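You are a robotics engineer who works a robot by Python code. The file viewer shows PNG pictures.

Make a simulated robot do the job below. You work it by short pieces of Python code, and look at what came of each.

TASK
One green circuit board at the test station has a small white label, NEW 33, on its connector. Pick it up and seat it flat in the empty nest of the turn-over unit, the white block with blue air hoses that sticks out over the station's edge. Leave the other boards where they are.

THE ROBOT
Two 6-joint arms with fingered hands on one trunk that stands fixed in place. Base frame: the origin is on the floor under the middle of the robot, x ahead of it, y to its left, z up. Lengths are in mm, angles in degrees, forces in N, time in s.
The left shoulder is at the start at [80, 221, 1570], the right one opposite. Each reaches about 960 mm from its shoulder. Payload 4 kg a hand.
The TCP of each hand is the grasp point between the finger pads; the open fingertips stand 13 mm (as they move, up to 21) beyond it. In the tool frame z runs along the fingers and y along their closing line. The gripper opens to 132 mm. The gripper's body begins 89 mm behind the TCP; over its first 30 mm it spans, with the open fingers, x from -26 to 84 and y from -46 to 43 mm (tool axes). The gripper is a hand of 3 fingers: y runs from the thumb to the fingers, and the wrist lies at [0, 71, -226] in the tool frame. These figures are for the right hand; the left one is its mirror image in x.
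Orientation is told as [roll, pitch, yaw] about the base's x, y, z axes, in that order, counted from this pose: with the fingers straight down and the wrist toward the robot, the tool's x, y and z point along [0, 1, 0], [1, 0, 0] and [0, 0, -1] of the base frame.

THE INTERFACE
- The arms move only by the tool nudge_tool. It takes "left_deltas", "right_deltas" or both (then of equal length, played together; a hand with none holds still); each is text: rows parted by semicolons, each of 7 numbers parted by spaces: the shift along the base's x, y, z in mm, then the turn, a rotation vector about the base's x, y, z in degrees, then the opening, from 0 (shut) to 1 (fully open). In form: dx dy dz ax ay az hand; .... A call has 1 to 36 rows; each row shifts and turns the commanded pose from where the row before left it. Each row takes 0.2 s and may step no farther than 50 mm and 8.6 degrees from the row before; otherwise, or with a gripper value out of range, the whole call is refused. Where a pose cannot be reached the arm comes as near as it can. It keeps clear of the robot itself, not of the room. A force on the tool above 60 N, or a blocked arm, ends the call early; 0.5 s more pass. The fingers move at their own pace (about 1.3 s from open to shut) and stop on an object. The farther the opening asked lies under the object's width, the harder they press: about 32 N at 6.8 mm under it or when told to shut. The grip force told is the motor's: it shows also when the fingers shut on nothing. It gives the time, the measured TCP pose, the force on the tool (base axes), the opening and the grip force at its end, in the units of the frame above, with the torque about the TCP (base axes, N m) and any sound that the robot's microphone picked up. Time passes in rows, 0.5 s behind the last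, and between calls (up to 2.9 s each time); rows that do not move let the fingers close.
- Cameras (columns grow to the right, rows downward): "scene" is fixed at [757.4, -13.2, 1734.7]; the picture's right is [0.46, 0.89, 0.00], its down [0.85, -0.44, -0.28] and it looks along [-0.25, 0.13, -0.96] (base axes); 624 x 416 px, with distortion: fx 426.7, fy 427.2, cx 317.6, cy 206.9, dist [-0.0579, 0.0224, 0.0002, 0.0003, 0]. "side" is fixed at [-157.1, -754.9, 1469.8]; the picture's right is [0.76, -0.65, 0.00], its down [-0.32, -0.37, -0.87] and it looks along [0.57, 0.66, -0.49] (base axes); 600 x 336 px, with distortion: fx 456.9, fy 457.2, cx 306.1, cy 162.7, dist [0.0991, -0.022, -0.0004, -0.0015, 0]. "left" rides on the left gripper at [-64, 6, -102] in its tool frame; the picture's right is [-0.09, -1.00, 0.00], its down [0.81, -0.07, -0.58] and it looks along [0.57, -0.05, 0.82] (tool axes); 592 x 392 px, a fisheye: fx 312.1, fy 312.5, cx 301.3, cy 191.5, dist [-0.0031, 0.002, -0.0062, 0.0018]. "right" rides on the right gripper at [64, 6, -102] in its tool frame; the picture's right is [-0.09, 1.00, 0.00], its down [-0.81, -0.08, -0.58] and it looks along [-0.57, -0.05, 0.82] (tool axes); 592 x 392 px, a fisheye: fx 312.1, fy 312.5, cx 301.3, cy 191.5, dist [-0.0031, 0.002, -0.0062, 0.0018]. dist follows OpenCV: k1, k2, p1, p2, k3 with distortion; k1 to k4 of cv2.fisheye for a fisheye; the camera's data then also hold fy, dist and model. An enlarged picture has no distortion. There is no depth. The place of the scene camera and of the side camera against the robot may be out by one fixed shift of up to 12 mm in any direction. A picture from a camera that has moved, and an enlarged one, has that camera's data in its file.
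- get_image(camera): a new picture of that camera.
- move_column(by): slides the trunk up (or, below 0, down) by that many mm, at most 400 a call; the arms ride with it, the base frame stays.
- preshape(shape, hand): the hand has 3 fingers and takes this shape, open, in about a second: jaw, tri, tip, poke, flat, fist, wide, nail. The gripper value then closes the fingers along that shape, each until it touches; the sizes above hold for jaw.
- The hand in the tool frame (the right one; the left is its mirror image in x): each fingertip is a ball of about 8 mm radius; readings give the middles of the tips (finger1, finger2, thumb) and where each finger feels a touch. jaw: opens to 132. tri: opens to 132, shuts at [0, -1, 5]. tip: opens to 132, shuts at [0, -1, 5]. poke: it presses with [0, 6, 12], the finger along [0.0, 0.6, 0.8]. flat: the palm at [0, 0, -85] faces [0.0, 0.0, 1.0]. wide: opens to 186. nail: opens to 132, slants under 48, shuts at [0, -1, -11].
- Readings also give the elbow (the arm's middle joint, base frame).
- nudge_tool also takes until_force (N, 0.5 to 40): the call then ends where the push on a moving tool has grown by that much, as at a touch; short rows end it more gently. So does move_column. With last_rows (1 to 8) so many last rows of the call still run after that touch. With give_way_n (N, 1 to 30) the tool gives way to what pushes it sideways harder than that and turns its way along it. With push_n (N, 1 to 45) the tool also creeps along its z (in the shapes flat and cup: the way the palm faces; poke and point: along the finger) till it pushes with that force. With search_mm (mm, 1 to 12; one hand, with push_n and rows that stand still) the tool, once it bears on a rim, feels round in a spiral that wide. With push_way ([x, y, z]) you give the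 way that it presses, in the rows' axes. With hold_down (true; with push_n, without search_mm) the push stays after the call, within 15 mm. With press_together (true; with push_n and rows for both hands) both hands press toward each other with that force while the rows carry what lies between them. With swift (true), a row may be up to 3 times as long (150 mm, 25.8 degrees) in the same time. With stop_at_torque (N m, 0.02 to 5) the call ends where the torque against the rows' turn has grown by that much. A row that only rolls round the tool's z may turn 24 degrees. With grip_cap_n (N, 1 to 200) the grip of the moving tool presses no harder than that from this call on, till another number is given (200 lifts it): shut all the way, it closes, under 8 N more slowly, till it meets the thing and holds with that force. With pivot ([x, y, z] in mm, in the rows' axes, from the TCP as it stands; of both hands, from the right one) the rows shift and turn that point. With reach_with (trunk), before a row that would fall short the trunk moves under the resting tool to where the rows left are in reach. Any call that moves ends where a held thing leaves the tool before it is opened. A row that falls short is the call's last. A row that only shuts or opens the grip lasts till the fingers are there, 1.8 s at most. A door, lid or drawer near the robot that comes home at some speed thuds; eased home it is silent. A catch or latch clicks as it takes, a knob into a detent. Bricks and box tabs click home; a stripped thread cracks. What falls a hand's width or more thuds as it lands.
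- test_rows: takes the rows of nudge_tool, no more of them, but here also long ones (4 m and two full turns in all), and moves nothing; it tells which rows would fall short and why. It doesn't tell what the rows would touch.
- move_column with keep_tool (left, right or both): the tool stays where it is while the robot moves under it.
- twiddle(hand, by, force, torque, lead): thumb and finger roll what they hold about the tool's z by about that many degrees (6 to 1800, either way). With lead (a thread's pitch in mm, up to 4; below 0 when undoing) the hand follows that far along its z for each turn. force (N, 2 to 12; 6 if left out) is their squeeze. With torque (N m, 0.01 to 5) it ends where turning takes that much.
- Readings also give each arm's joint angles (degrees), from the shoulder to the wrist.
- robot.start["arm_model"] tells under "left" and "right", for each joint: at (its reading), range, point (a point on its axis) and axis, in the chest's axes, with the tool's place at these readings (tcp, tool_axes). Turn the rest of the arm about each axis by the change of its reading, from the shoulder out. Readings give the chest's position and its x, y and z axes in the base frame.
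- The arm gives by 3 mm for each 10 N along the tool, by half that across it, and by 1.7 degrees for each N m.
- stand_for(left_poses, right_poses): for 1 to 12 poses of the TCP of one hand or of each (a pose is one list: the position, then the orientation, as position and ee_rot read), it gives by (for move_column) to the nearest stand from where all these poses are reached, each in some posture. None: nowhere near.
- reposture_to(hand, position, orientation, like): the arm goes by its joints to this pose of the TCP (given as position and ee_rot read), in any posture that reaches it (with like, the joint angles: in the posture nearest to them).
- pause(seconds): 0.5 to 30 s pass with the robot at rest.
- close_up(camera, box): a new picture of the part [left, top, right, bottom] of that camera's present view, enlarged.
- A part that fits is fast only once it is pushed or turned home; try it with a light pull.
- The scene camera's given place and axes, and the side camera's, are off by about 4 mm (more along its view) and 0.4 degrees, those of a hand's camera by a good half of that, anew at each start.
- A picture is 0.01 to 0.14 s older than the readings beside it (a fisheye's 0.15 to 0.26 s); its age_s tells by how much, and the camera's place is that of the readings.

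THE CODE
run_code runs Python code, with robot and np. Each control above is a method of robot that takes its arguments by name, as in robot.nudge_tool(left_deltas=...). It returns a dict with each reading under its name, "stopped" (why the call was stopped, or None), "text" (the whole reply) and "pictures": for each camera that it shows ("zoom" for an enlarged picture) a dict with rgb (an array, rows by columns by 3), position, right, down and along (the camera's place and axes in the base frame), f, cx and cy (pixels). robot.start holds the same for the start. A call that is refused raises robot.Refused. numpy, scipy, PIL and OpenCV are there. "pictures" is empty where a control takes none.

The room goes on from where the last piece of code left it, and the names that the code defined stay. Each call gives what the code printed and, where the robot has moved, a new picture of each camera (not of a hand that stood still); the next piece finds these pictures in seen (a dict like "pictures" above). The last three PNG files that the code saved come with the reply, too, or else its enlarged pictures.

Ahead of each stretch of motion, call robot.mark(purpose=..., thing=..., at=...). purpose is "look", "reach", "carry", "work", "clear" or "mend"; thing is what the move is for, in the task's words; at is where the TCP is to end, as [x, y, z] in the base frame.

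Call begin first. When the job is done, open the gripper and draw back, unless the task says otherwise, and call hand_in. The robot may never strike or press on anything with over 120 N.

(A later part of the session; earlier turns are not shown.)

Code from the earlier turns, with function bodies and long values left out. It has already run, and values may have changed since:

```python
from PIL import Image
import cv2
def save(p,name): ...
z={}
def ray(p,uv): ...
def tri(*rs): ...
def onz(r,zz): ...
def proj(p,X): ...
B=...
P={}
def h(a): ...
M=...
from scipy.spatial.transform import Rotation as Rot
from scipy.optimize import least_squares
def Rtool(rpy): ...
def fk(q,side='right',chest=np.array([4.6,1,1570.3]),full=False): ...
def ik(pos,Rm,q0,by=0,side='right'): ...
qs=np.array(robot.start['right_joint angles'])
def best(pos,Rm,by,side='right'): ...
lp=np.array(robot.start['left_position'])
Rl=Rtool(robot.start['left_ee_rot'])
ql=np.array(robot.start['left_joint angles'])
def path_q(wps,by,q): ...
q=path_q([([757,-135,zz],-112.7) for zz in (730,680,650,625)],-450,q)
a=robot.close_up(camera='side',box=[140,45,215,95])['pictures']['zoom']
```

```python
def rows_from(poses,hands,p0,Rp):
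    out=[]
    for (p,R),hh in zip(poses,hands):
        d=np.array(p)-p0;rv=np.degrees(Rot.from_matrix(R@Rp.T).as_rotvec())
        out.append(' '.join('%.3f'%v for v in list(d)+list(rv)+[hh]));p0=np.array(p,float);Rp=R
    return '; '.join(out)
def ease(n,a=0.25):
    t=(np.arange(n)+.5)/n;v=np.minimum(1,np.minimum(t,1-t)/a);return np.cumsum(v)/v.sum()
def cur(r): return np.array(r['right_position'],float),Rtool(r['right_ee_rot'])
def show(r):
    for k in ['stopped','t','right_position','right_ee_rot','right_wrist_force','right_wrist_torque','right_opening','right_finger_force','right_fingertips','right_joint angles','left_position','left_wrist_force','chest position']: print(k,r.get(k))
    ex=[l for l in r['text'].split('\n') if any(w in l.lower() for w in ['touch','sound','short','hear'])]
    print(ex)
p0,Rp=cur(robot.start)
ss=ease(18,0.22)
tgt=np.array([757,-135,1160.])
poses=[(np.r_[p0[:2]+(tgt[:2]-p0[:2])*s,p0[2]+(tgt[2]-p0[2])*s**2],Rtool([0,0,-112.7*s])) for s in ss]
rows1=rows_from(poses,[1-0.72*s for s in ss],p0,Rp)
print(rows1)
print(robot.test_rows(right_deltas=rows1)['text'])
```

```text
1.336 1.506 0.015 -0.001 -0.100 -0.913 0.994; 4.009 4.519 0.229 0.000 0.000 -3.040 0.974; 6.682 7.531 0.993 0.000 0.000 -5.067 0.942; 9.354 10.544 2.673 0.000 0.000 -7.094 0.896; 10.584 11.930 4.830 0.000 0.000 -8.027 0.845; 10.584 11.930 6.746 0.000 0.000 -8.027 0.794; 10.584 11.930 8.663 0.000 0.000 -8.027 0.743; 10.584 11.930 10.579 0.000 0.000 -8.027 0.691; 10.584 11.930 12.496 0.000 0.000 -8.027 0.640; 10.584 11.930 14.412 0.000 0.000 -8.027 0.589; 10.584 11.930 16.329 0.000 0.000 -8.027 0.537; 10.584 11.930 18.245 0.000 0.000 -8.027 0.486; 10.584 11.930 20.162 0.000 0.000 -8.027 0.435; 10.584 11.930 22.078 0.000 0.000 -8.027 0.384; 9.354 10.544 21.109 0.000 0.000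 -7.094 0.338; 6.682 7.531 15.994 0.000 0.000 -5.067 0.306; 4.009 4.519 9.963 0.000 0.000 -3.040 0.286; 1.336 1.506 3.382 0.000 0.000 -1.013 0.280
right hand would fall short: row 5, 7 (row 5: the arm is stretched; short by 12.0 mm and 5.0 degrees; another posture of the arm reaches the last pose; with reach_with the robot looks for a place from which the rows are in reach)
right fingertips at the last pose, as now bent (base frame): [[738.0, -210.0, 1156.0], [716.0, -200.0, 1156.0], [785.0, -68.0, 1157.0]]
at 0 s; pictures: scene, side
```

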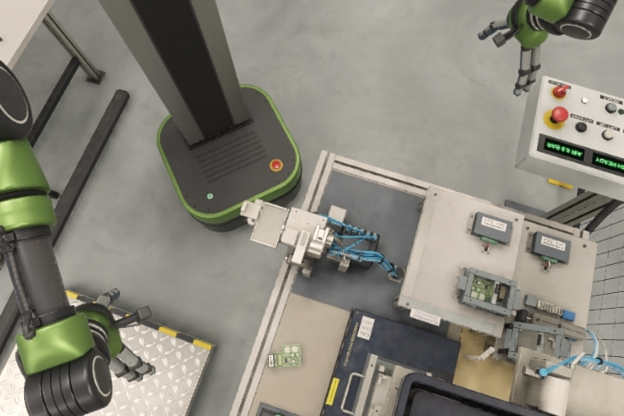

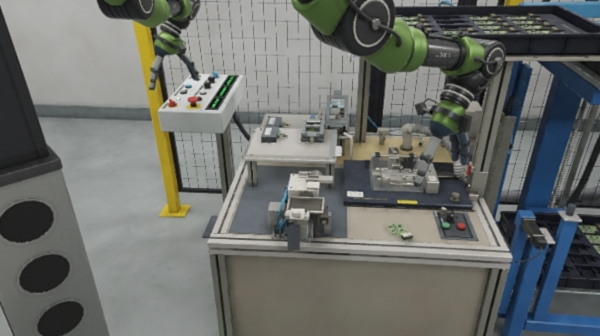

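```python
ss=ease(18,0.22)
for pw,pz in [(2,2),(2.5,2),(3,2.5)]:
    poses=[(np.r_[p0[:2]+(tgt[:2]-p0[:2])*s**pw,p0[2]+(tgt[2]-p0[2])*s**pz],Rtool([0,0,-112.7*s])) for s in ss]
    rows1=rows_from(poses,[1-0.72*s for s in ss],p0,Rp)
    t=robot.test_rows(right_deltas=rows1)['text'];print(pw,pz,t)
    q=qs;L=[]
    for p,R in poses:
        q,e=ik(p,R,q);L.append((int(q[3]),int(q[5]),round(float(e),1)))
    print(L)
    if 'fall short' not in t: break
```

```text
2 2 every row is in reach
right fingertips at the last pose, as now bent (base frame): [[738.0, -209.0, 1156.0], [716.0, -200.0, 1156.0], [784.0, -67.0, 1157.0]]
[(31, -114, 0.0), (30, -114, 0.0), (30, -114, 0.0), (30, -114, 0.0), (32, -114, 0.0), (34, -114, 0.0), (37, -114, 0.0), (40, -113, 0.0), (43, -111, 0.0), (46, -108, 0.0), (49, -105, 0.0), (51, -102, 0.0), (53, -98, 0.0), (54, -93, 0.0), (54, -89, 0.0), (53, -86, 0.0), (53, -84, 0.0), (52, -83, 0.0)]
at 0 s; pictures: scene, side
```

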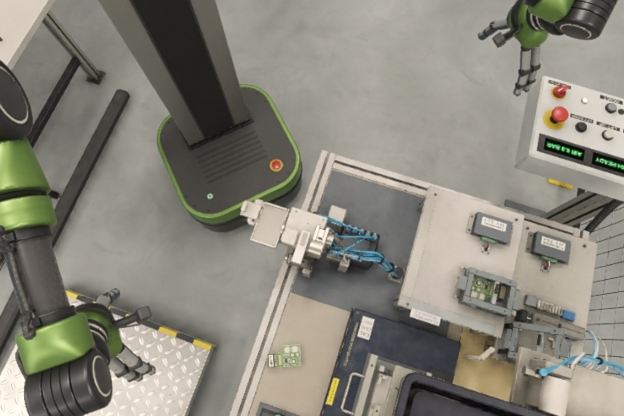

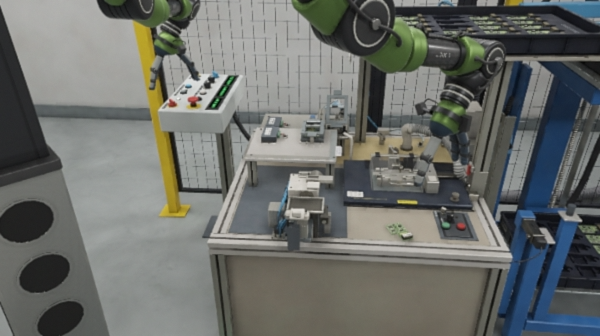

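```python
robot.mark(purpose='reach',thing='green circuit board NEW 33',at=[757,-135,630])
r=robot.nudge_tool(right_deltas=rows1);show(r)
if not r['stopped']:
    r=robot.move_column(by=-270);show(r)
```

```text
stopped None
t 5.3
right_position [755.7, -135.8, 1160.5]
right_ee_rot [-0.3, -0.3, -112.4]
right_wrist_force [-0.3, -0.1, 0.7]
right_wrist_torque [0.0, -0.01, 0.03]
right_opening 37.4
right_finger_force 0.1
right_fingertips [[11.9, 26.3, 4.8], [-12.0, 25.9, 5.1], [-0.2, -28.6, 3.6]]
right_joint angles [-1.6, 47.9, 0.0, 55.6, 36.0, -85.8, 117.1]
left_position [442.4, 593.5, 968.6]
left_wrist_force [-0.2, -0.4, -0.3]
chest position [4.9, 1.5, 1570.3]
[]
stopped None
t 9.2
right_position [754.7, -136.5, 890.6]
right_ee_rot [-0.3, -0.2, -112.4]
right_wrist_force [0.2, 0.6, -0.7]
right_wrist_torque [0.03, 0.0, -0.01]
right_opening 37.4
right_finger_force 0.1
right_fingertips [[11.9, 26.3, 4.8], [-12.0, 25.9, 5.1], [-0.2, -28.6, 3.6]]
right_joint angles [-1.6, 47.9, 0.0, 55.1, 36.1, -85.4, 116.8]
left_position [440.6, 592.8, 699.1]
left_wrist_force [0.0, 0.5, 0.0]
chest position [4.0, 0.6, 1302.4]
[]
at 9 s; pictures: scene, right, left, side
```

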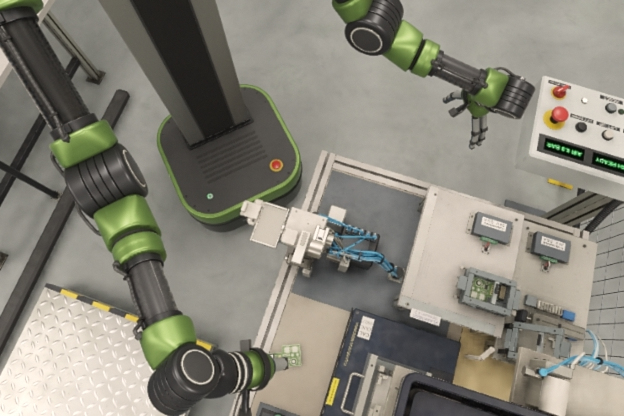

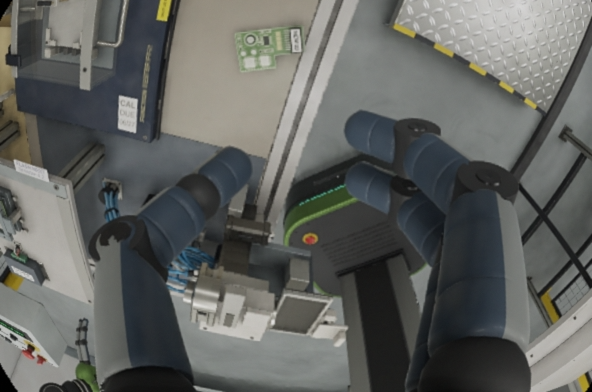

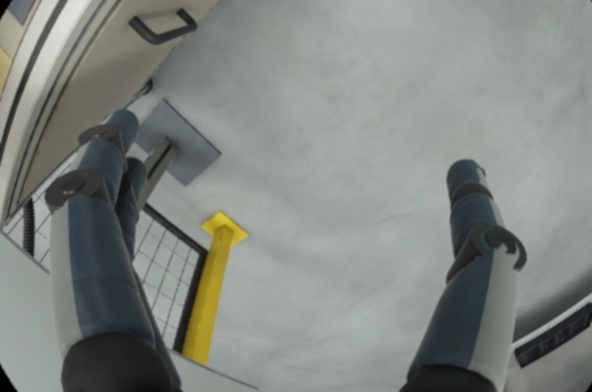

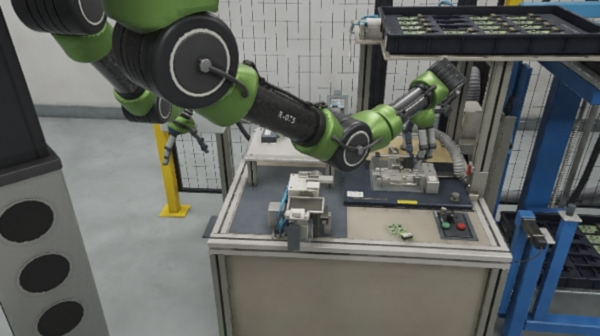

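```python
z['h1b']=robot.close_up(camera='right',box=[222,12,316,82])['pictures']['zoom']
z['h1n']=robot.close_up(camera='right',box=[255,280,355,350])['pictures']['zoom']
z['sp2']=robot.close_up(camera='scene',box=[440,50,580,180])['pictures']['zoom']
for k in ['h1b','h1n','sp2']:
    save(z[k],k+'.png'); print(k,{a:(b if a!='rgb' else b.shape) for a,b in z[k].items()})
r1=r
```

```text
h1b {'position': array([ 813.8, -167.3,  993.7]), 'right': array([-0.5, -0.9,  0. ]), 'down': array([-0.7,  0.4,  0.6]), 'along': array([-0.5,  0.3, -0.8]), 'f': 1703.2, 'cx': 501.3, 'cy': 1173.9, 'age_s': 0.232, 'rgb': (592, 592, 3)}
h1n {'position': array([ 813.8, -167.3,  993.7]), 'right': array([-0.5, -0.9,  0. ]), 'down': array([-0.7,  0.4,  0.6]), 'along': array([-0.5,  0.3, -0.8]), 'f': 1668.8, 'cx': 273.4, 'cy': -416.6, 'age_s': 0.232, 'rgb': (592, 592, 3)}
sp2 {'position': array([ 757.4,  -13.2, 1734.7]), 'right': array([0.5, 0.9, 0. ]), 'down': array([ 0.9, -0.4, -0.3]), 'along': array([-0.3,  0.1, -1. ]), 'f': 1321.1, 'cx': -294.7, 'cy': 497.3, 'age_s': 0.05, 'rgb': (414, 624, 3)}
at 9 s; pictures: h1b.png, h1n.png, sp2.png
```

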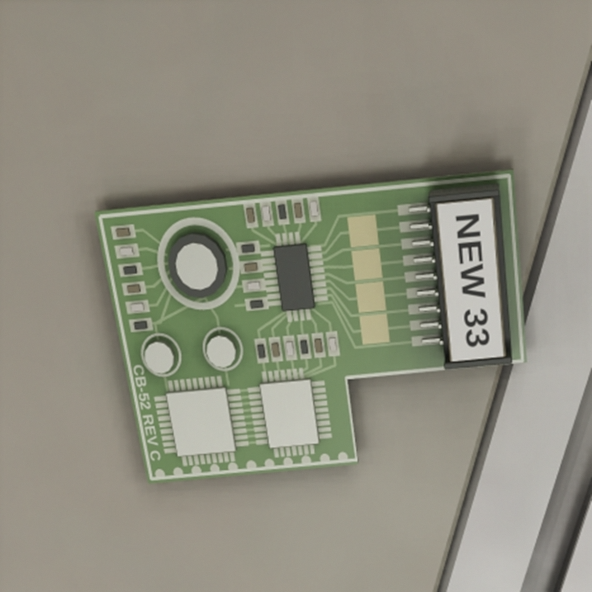

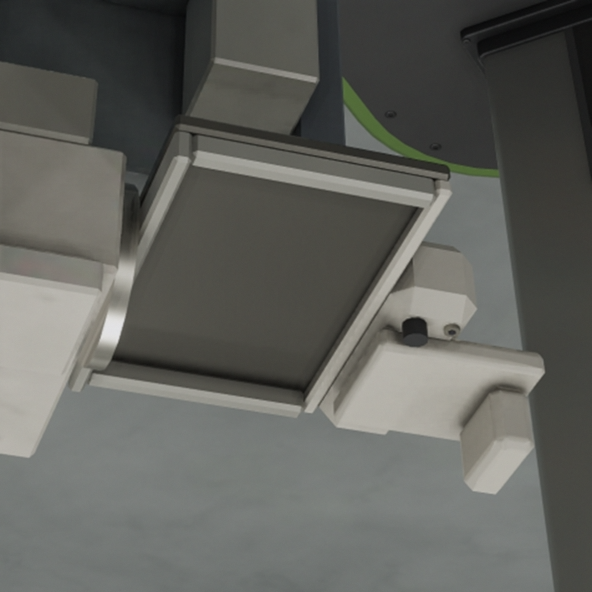

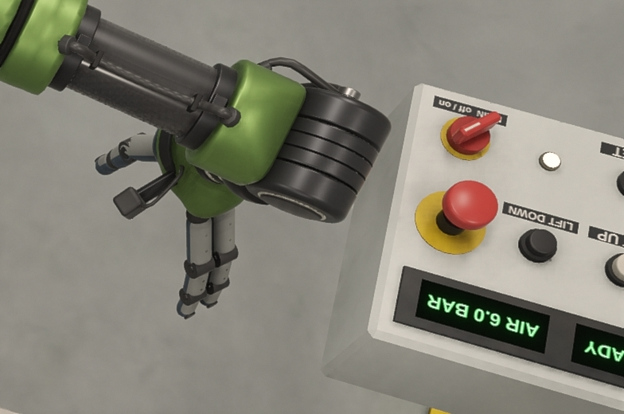

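```python
e1=onz(ray(z['sp2'],(416,86)),805);e2=onz(ray(z['sp2'],(369,333)),805);d=(e2-e1)/np.linalg.norm(e2-e1);print(e1,e2)
for uv in [(390,125),(350,212)]:
    for zz in (935,975):
        X=onz(ray(z['sp2'],uv),zz);print(X,np.cross(d,X-e1)[2])
Hb={'A':(524,362),'B':(512,172),'C':(98,212),'D':(150,480),'E':(357,462),'F':(348,377),'l1':(504,357),'l2':(492,199),'l3':(438,203),'l4':(452,361)}
for k,uv in Hb.items():
    X,e=tri(ray(z['h1b'],uv),ray(z['db'],B[k][1]));X2,e2=tri(ray(z['h1b'],uv),ray(z['sb'],B[k][0]));print(k,X,np.array(e),X2,np.array(e2),onz(ray(z['h1b'],uv),P[k][2]-5))
Hn={'rimFL':(78,388),'rimFR':(183,153),'rimNR':(445,192),'rimNL':(310,410),'knob':(415,340),'screw':(452,331),'endR_far':(197,160),'endR_near':(428,200)}
for k,uv in Hn.items():
    a,b=M[k]
    X,e=tri(ray(z['h1n'],uv),ray(z['dn3'],h(b)));X2,e2=tri(ray(z['h1n'],uv),ray(z['sn2'],h(a)));print(k,X,np.array(e),X2,np.array(e2),P[k])
```

```text
[468.5 781.4 805. ] [629.  621.5 805. ]
[525.9 636.1 935. ] -62.40273485274557
[537.5 603.6 975. ] -77.24404865086103
[568.4 572.9 935. ] -77.2103428268691
[577.8 543.6 975. ] -91.31099847947382
A [ 751.5 -140.2  617.4] [2.7 2.7] [ 749.3 -145.2  616.6] [4.3 4.3] [ 753.2 -142.7  620. ]
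B [ 782.3 -153.6  618.2] [2.5 2.5] [ 780.5 -158.   623.9] [4.1 4.1] [ 783.7 -155.8  620.1]
C [813.2 -79.1 618.8] [3.3 3.3] [811.6 -84.4 626.8] [3. 3.] [814.6 -82.5 620.3]
D [767.4 -58.9 617.1] [3.9 3.9] [766.  -64.5 619.5] [3.6 3.6] [769.4 -63.4 619.9]
E [ 750.5 -100.1  616.7] [3. 3.] [ 748.6 -105.3  618.8] [4.1 4.1] [ 752.3 -103.3  619.4]
F [ 765.4 -106.8  617.1] [3.1 3.1] [ 763.9 -112.2  622.2] [4. 4.] [ 767.2 -110.   619.7]
l1 [ 755.8 -137.9  627.6] [2.6 2.6] [ 753.9 -142.7  628. ] [4.1 4.1] [ 757.4 -140.3  629.6]
l2 [ 781.  -148.7  628.8] [2.4 2.4] [ 779.4 -153.1  635.2] [3.9 3.9] [ 782.4 -150.9  630.5]
l3 [ 785.  -139.2  629.4] [2.7 2.7] [ 783.5 -143.7  636.2] [3.8 3.8] [ 786.5 -141.7  631.1]
l4 [ 760.1 -128.6  629. ] [2.6 2.6] [ 758.1 -133.1  629.3] [4. 4.] [ 761.7 -131.1  631. ]
rimFL [487.9  59.1 781.3] [5.5 5.5] [482.   55.8 774.8] [3.2 3.2] [483.1  53.7 791.1]
rimFR [556.1  -8.4 781.5] [5.7 5.7] [548.9 -11.4 773.1] [3.2 3.2] [549.8 -12.6 791.5]
rimNR [514.2 -50.3 778. ] [4.8 4.8] [505.5 -53.9 769.7] [3.4 3.4] [507.6 -55.  787.8]
rimNL [445.9  17.4 777.1] [5.2 5.2] [438.   14.1 769.9] [3.4 3.4] [440.6  12.1 787.2]
knob [476.9 -25.2 786. ] [4.9 4.9] [468.6 -28.8 778.6] [3.4 3.4] [470.9 -30.2 795.9]
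screw [471.1 -32.3 782.6] [4.8 4.8] [462.2 -35.8 775. ] [3.5 3.5] [464.9 -37.4 792.7]
endR_far [552.   -9.8 780.5] [5. 5.] [544.5 -12.2 772.2] [3.1 3.1] [545.7 -13.8 789.9]
endR_near [515.  -46.7 779. ] [4.5 4.5] [506.6 -50.3 771.3] [3.5 3.5] [508.4 -51.6 788.6]
at 9 s; pictures: none, as the robot has not moved
```

```python
r=robot.move_column(by=-185);show(r);r2=r
```

```text
stopped None
t 11.9
right_position [755.0, -137.6, 707.6]
right_ee_rot [-0.2, -0.2, -112.4]
right_wrist_force [-1.1, 0.5, -0.4]
right_wrist_torque [-0.02, 0.0, 0.01]
right_opening 37.4
right_finger_force 0.0
right_fingertips [[11.9, 26.3, 4.8], [-12.0, 25.9, 5.1], [-0.2, -28.6, 3.6]]
right_joint angles [-1.6, 48.1, 0.0, 55.3, 36.0, -85.6, 117.0]
left_position [443.4, 593.6, 516.1]
left_wrist_force [-0.8, 0.6, 0.9]
chest position [4.0, 1.6, 1116.8]
[]
at 12 s; pictures: scene, right, left, side
```

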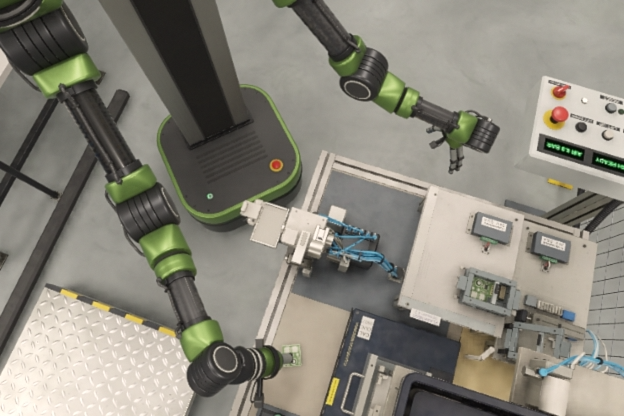

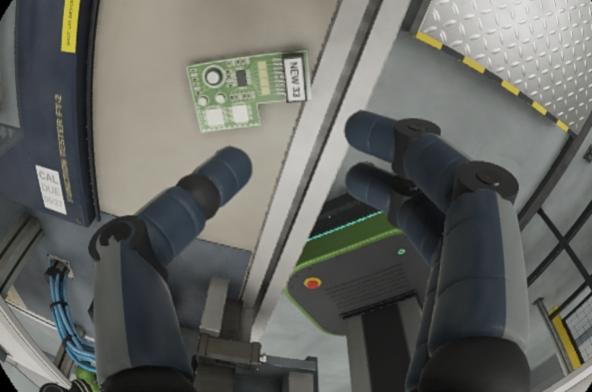

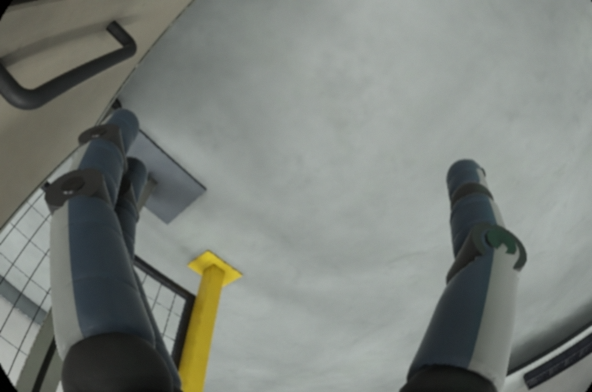

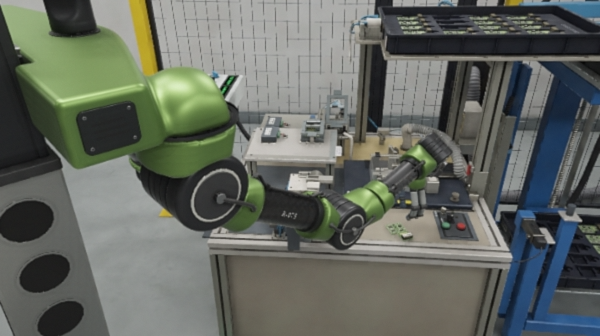

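```python
z['h2b']=robot.close_up(camera='right',box=[178,40,322,145])['pictures']['zoom']
z['h2f']=robot.close_up(camera='right',box=[200,85,410,225])['pictures']['zoom']
z['d2']=robot.close_up(camera='side',box=[370,190,450,245])['pictures']['zoom']
def mark_tips(p,r,rad=8,scale=1):
    im=cv2.resize(p['rgb'],None,fx=scale,fy=scale,interpolation=cv2.INTER_CUBIC);pp,R=cur(r)
    for t in r['right_fingertips']:
        X=pp+R@np.array(t);v=X-p['position'];v/=np.linalg.norm(v);a=np.cross(v,[0.3,.2,1]);a/=np.linalg.norm(a);b=np.cross(v,a)
        pts=np.array([(proj(p,X+rad*(a*np.cos(w)+b*np.sin(w)))+.5)*scale-.5 for w in np.linspace(0,6.283,40)])
        cv2.polylines(im,[np.round(pts*16).astype(np.int32)],True,(255,0,0),1,cv2.LINE_AA,4)
    return im
Image.fromarray(cv2.resize(z['h2b']['rgb'],None,fx=2,fy=2,interpolation=cv2.INTER_CUBIC)).save('h2b.png')
Image.fromarray(mark_tips(z['h2f'],r,scale=2)).save('h2f.png')
Image.fromarray(mark_tips(z['d2'],r,scale=2)).save('d2.png')
pp,R=cur(r);print(R.T@(z['h2b']['position']-pp))
```

```text
[  64.9    5.7 -100.8]
at 12 s; pictures: h2b.png, h2f.png, d2.png
```

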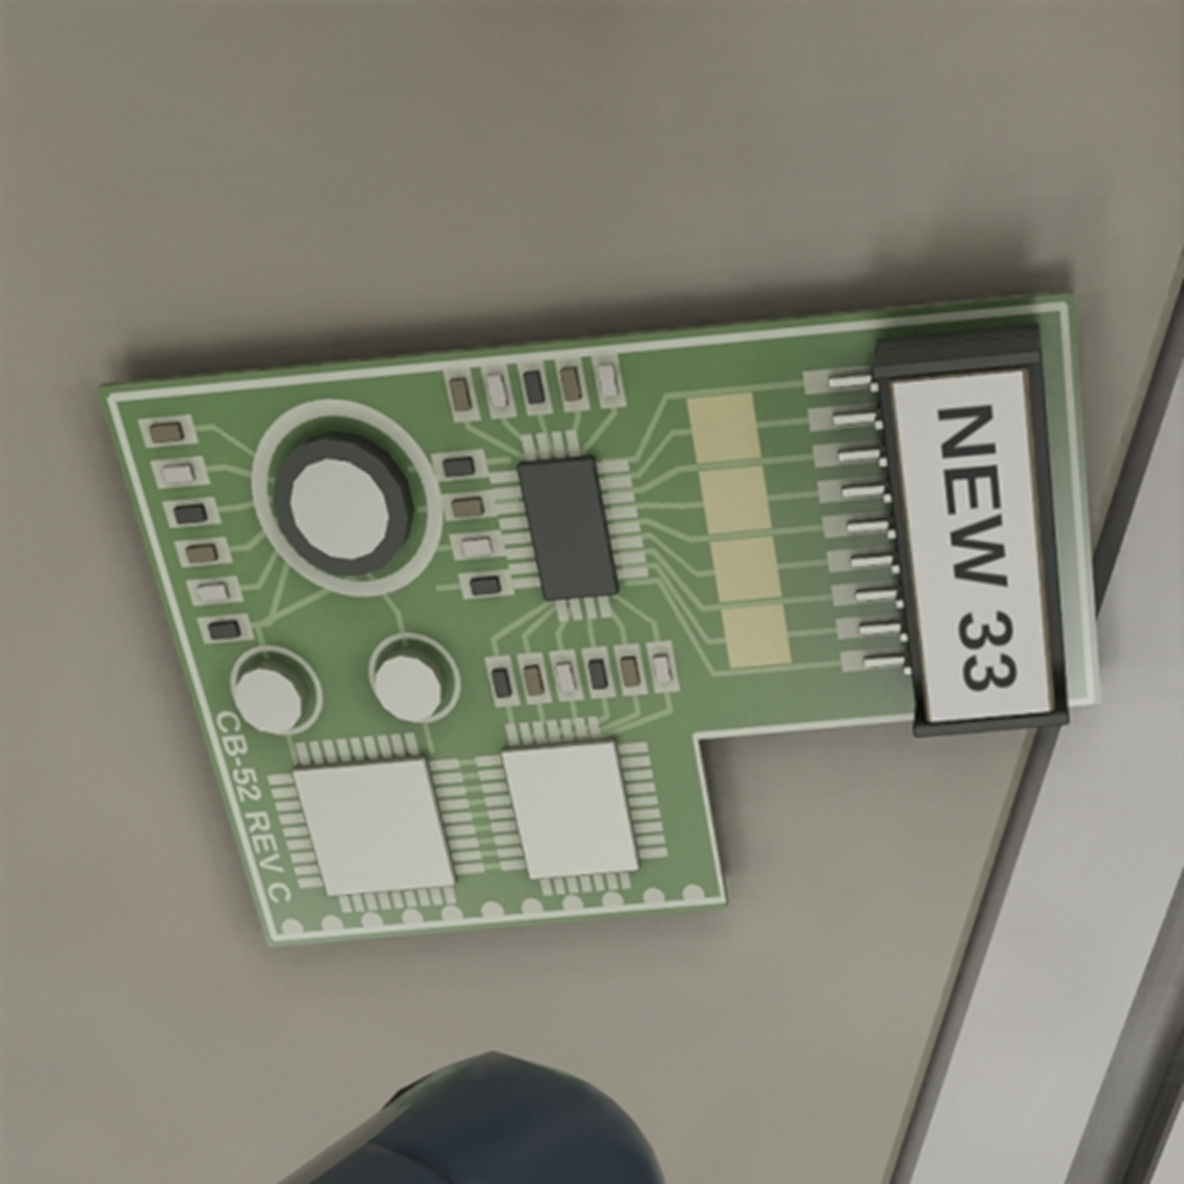

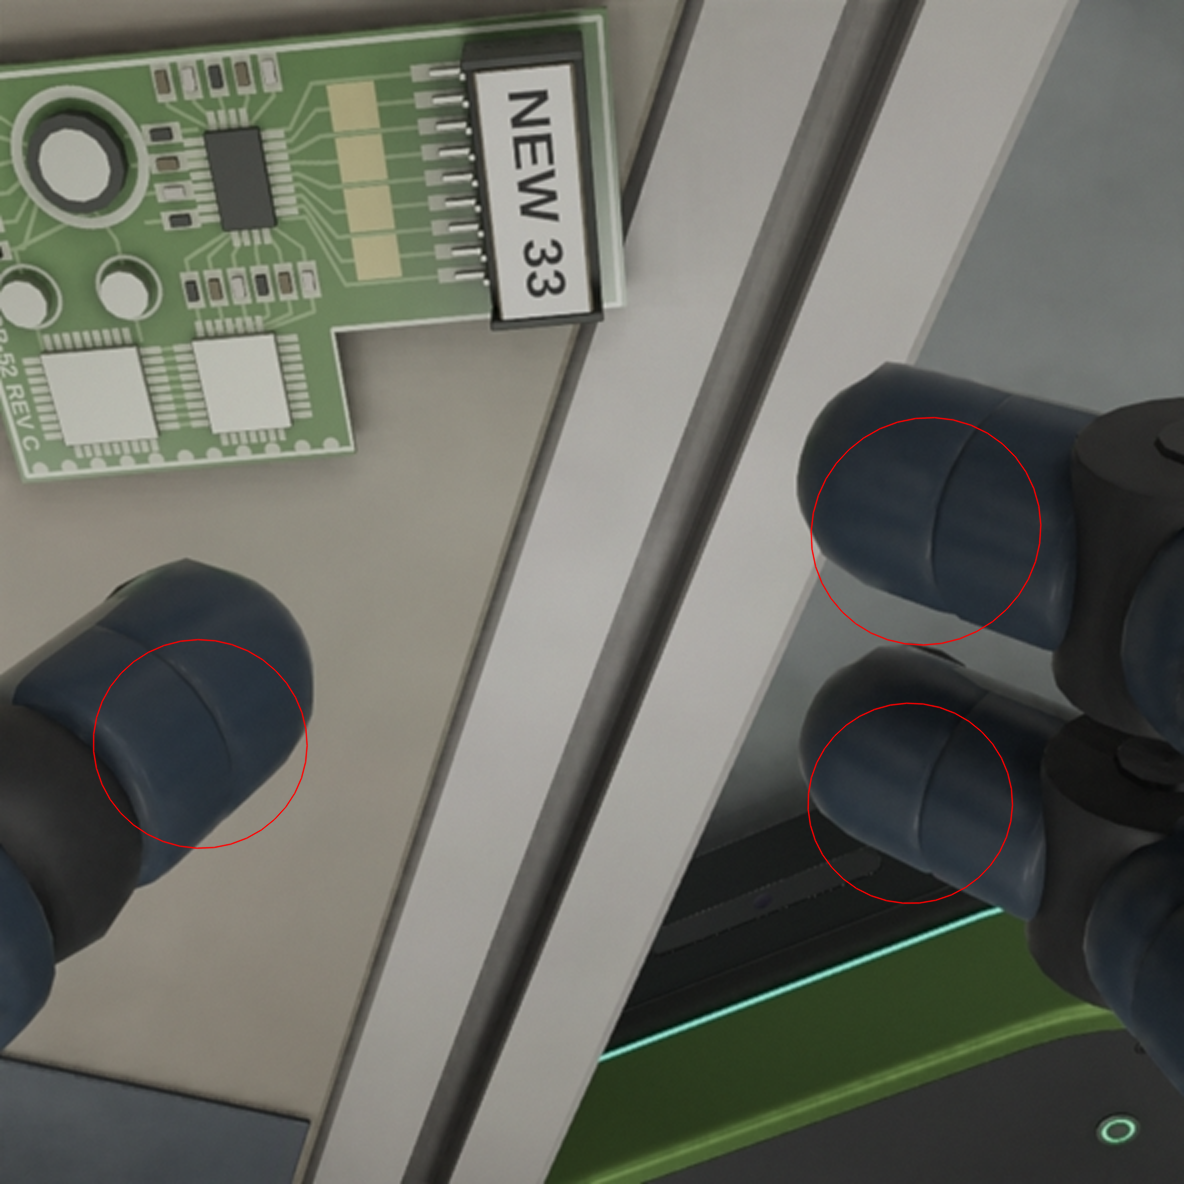

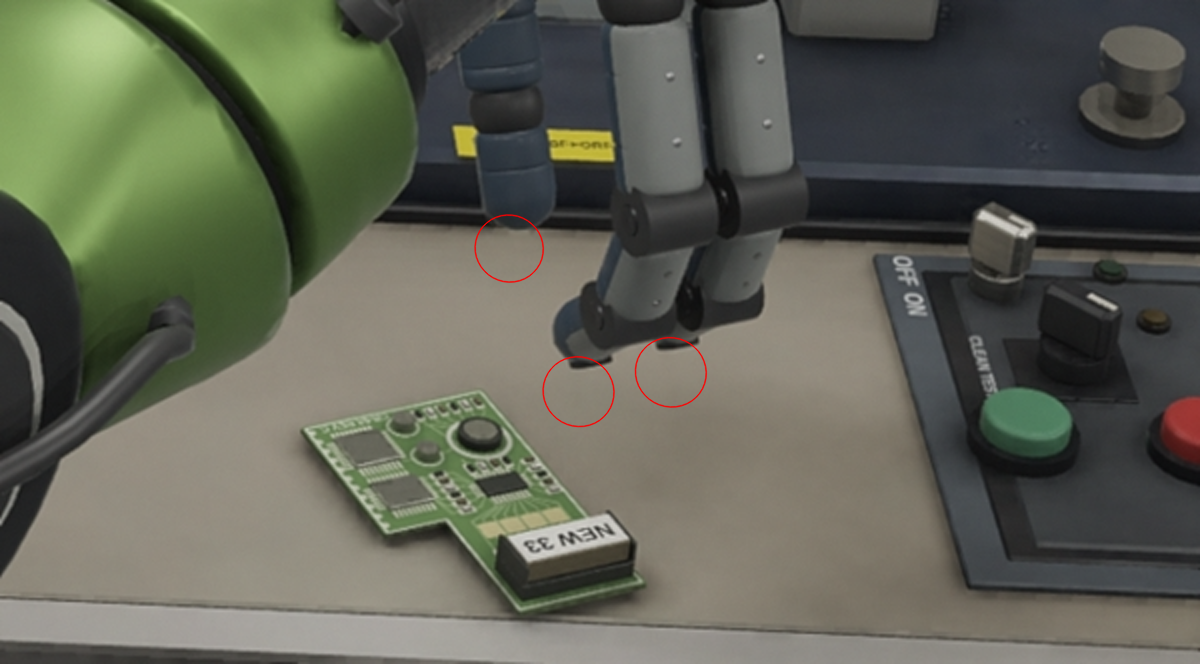

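```python
H2={'A':(1101,703),'B':(1072,293),'C':(100,384),'D':(268,947),'E':(728,905),'F':(703,741),'l1':(1053,711),'l2':(1023,370),'l3':(893,379),'l4':(930,721)}
obs=[]  # (picture key, point name, uv, sigma px)
for k in H2:
    obs+= [('h2b',k,h(H2[k]),1.),('h1b',k,Hb[k],1.),('sb',k,B[k][0],1.),('db',k,B[k][1],1.5)]
for k in Hn:
    obs+=[('h1n',k,Hn[k],2.5),('sn2',k,h(M[k][0]),1.5),('dn3',k,h(M[k][1]),2.5)]
fixedP={}
pp,R=cur(r2)
for nm,t in zip(['f1','f2','th'],[[12,26.1,5],[-12,26.1,5],[0,-28,4]]): fixedP[nm]=pp+R@np.array(t)
obs+=[('d2','th',h((517,193)),3),('d2','f2',h((588,332)),3),('d2','f1',h((678,313)),4)]
obs+=[('h2f','f1',h((915,485)),7),('h2f','f2',h((903,760)),7),('h2f','th',h((208,688)),7)]
lp=np.array(robot.start['left_position']);Rl=Rtool(robot.start['left_ee_rot'])
fixedP['lth']=lp+Rl@np.array([0,-75,4]);fixedP['lf']=lp+Rl@np.array([-12,74,5])
obs+=[('sp','lth',(336,70),2),('dp','lth',(189,181),2),('sp','lf',(399,169),2),('dp','lf',(280,162),2)]
handpose={'h1b':r1,'h1n':r1,'h2b':r2,'h2f':r2}
def camof(k): return 'hand' if k in handpose else ('scene' if k[0]=='s' else 'side')
def adj(k,C):
    p=z[k];c=camof(k);q={a:b for a,b in p.items()}
    Ax=np.array([p['right'],p['down'],p['along']]).T
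    t,w=C[c][:3],C[c][3:]
    q['position']=p['position']+Ax@t+(C['common'] if c!='hand' else C['pose%s'%handpose[k]['t']])
    A2=Ax@Rot.from_rotvec(np.radians(w)).as_matrix()
    q['right'],q['down'],q['along']=A2.T
    return q
def BA(obs,init):
    names=sorted({o[1] for o in obs}-set(fixedP));ts=sorted({v['t'] for v in handpose.values()})
    def unpack(x):
        C={'hand':x[0:6],'scene':x[6:12],'side':x[12:18],'common':x[18:21]};i=21
        for t in ts: C['pose%s'%t]=x[i:i+3];i+=3
        Q=dict(fixedP);Q.update({n:x[i+3*j:i+3*j+3] for j,n in enumerate(names)});return C,Q
    def f(x):
        C,Q=unpack(x);cams={k:adj(k,C) for k in {o[0] for o in obs}}
        res=[(proj(cams[k],Q[n])-np.array(uv))/s for k,n,uv,s in obs]
        res+=[C['hand']/[1.7,1.7,2.2,.2,.2,.2],C['scene']/[3,3,5,.3,.3,.3],C['side']/[3,3,5,.3,.3,.3],C['common']/6]+[C['pose%s'%t]/.7 for t in ts]
        return np.concatenate(res)
    x0=np.r_[np.zeros(21+3*len(ts)),np.concatenate([init[n] for n in names])]
    s=least_squares(f,x0,loss='soft_l1',f_scale=2);C,Q=unpack(s.x)
    cov=np.linalg.inv(s.jac.T@s.jac);sd=unpack(np.sqrt(np.diag(cov)))[1]
    return C,Q,s,sd
C,Q,s,sd=BA(obs,P)
np.set_printoptions(precision=2,suppress=True)
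print(C,s.cost)
for n in Q:
    if n not in fixedP: print(n,Q[n],sd[n])
for i,o in enumerate(obs):
    if np.abs(s.fun[2*i:2*i+2]).max()>2: print(o,s.fun[2*i:2*i+2])
for a,b in ['AB','BC','CD','DE','EF','FA']: print(a,b,np.linalg.norm(Q[a]-Q[b]), np.degrees(np.arctan2(*(Q[b]-Q[a])[[1,0]])))
print('label',np.mean([Q['l%d'%i] for i in (1,2,3,4)],0))
```

```text
{'hand': array([ 0.12,  2.63,  0.4 , -0.25,  0.29, -0.04]), 'scene': array([ 0.52,  2.05, -3.09,  0.12,  0.43, -0.43]), 'side': array([-3.01,  1.8 , -5.12, -0.31,  0.11, -0.  ]), 'common': array([-6.15, -1.99, -0.96]), 'pose9.2': array([-0.26, -0.42,  0.05]), 'pose11.9': array([-0.03,  0.57,  0.12])} 23.729936329486463
A [ 745.67 -141.9   604.24] [0.67 0.61 1.05]
B [ 777.62 -155.25  603.81] [0.68 0.61 1.15]
C [809.77 -78.39 603.51] [0.7  0.66 1.12]
D [762.21 -58.65 604.26] [0.68 0.66 1.03]
E [ 744.64 -100.76  603.86] [0.67 0.63 1.04]
F [ 760.03 -107.65  604.48] [0.67 0.62 1.1 ]
endR_far [542.15 -10.13 774.54] [0.85 0.86 1.03]
endR_near [504.57 -48.44 773.82] [0.87 0.85 1.06]
knob [466.45 -27.03 781.35] [0.91 0.91 1.1 ]
l1 [ 750.22 -139.21  614.48] [0.66 0.6  1.04]
l2 [ 776.3  -149.94  615.  ] [0.67 0.6  1.11]
l3 [ 780.59 -140.3   615.31] [0.66 0.6  1.11]
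l4 [ 754.69 -129.41  615.47] [0.66 0.6  1.04]
rimFL [478.45  58.11 776.52] [0.88 0.96 1.13]
rimFR [546.47  -9.07 775.58] [0.83 0.85 1.07]
rimNL [435.51  15.82 772.65] [0.92 0.98 1.16]
rimNR [503.73 -51.99 772.7 ] [0.87 0.85 1.05]
screw [460.41 -34.18 778.03] [0.92 0.91 1.1 ]
A B 34.63131485557859 -22.66708869728671
B C 83.31287200731884 67.30037373083832
C D 51.49936742570934 157.46169637721542
D E 45.634593164797614 -112.6453110491499
E F 16.87412218306337 -24.10490310791491
F A 37.14144257447051 -112.75454442425215
label [ 765.45 -139.72  615.06]
at 12 s; pictures: none, as the robot has not moved
```

```python
def go(r,p1,rpy,n,h0,h1,a=0.35,**kw):
    p0,Rp=cur(r);R1=Rtool(rpy);rv=Rot.from_matrix(R1@Rp.T).as_rotvec()
    ss=ease(n,a) if a else (np.arange(n)+1)/n
    poses=[(p0+(np.array(p1)-p0)*s,Rot.from_rotvec(rv*s).as_matrix()@Rp) for s in ss]
    return robot.nudge_tool(right_deltas=rows_from(poses,[h0+(h1-h0)*s for s in ss],p0,Rp),**kw)
robot.mark(purpose='reach',thing='green circuit board NEW 33',at=[765,-140,619])
r=go(r,[765.1,-140.4,638],[0,0,-112.7],6,0.28,0.2);show(r);r3=r
z['h3']=robot.close_up(camera='right',box=[130,70,400,250])['pictures']['zoom']
z['h3f']=robot.close_up(camera='right',box=[215,80,385,230])['pictures']['zoom']
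z['d3']=robot.close_up(camera='side',box=[375,205,435,245])['pictures']['zoom']
handpose['h3']=r3;handpose['h3f']=r3;C['pose%s'%r3['t']]=np.zeros(3)
def overlay(k,r,pts,scale=2):
    p=adj(k,C);im=mark_tips(p,r,scale=scale)
    for X in pts:
        u=(proj(p,X)+.5)*scale-.5;cv2.drawMarker(im,tuple(np.round(u).astype(int).tolist()),(255,0,255),cv2.MARKER_CROSS,10,1)
    Image.fromarray(im).save(k+'.png')
for k in ['h3','h3f','d3']: overlay(k,r,[Q[n] for n in H2])
```

```text
stopped None
t 13.7
right_position [765.0, -139.5, 636.7]
right_ee_rot [0.1, 0.1, -112.7]
right_wrist_force [0.7, 0.2, -0.8]
right_wrist_torque [-0.02, 0.0, -0.03]
right_opening 27.9
right_finger_force 0.0
right_fingertips [[12.2, 21.1, 5.3], [-12.4, 20.9, 5.1], [0.5, -22.7, 4.1]]
right_joint angles [-1.2, 50.1, 0.0, 39.5, 37.7, -74.2, 108.4]
left_position [441.8, 593.3, 515.0]
left_wrist_force [1.0, -0.5, 0.5]
chest position [4.1, 1.6, 1116.7]
[]
at 14 s; pictures: scene, right, side, h3.png, h3f.png, d3.png
```

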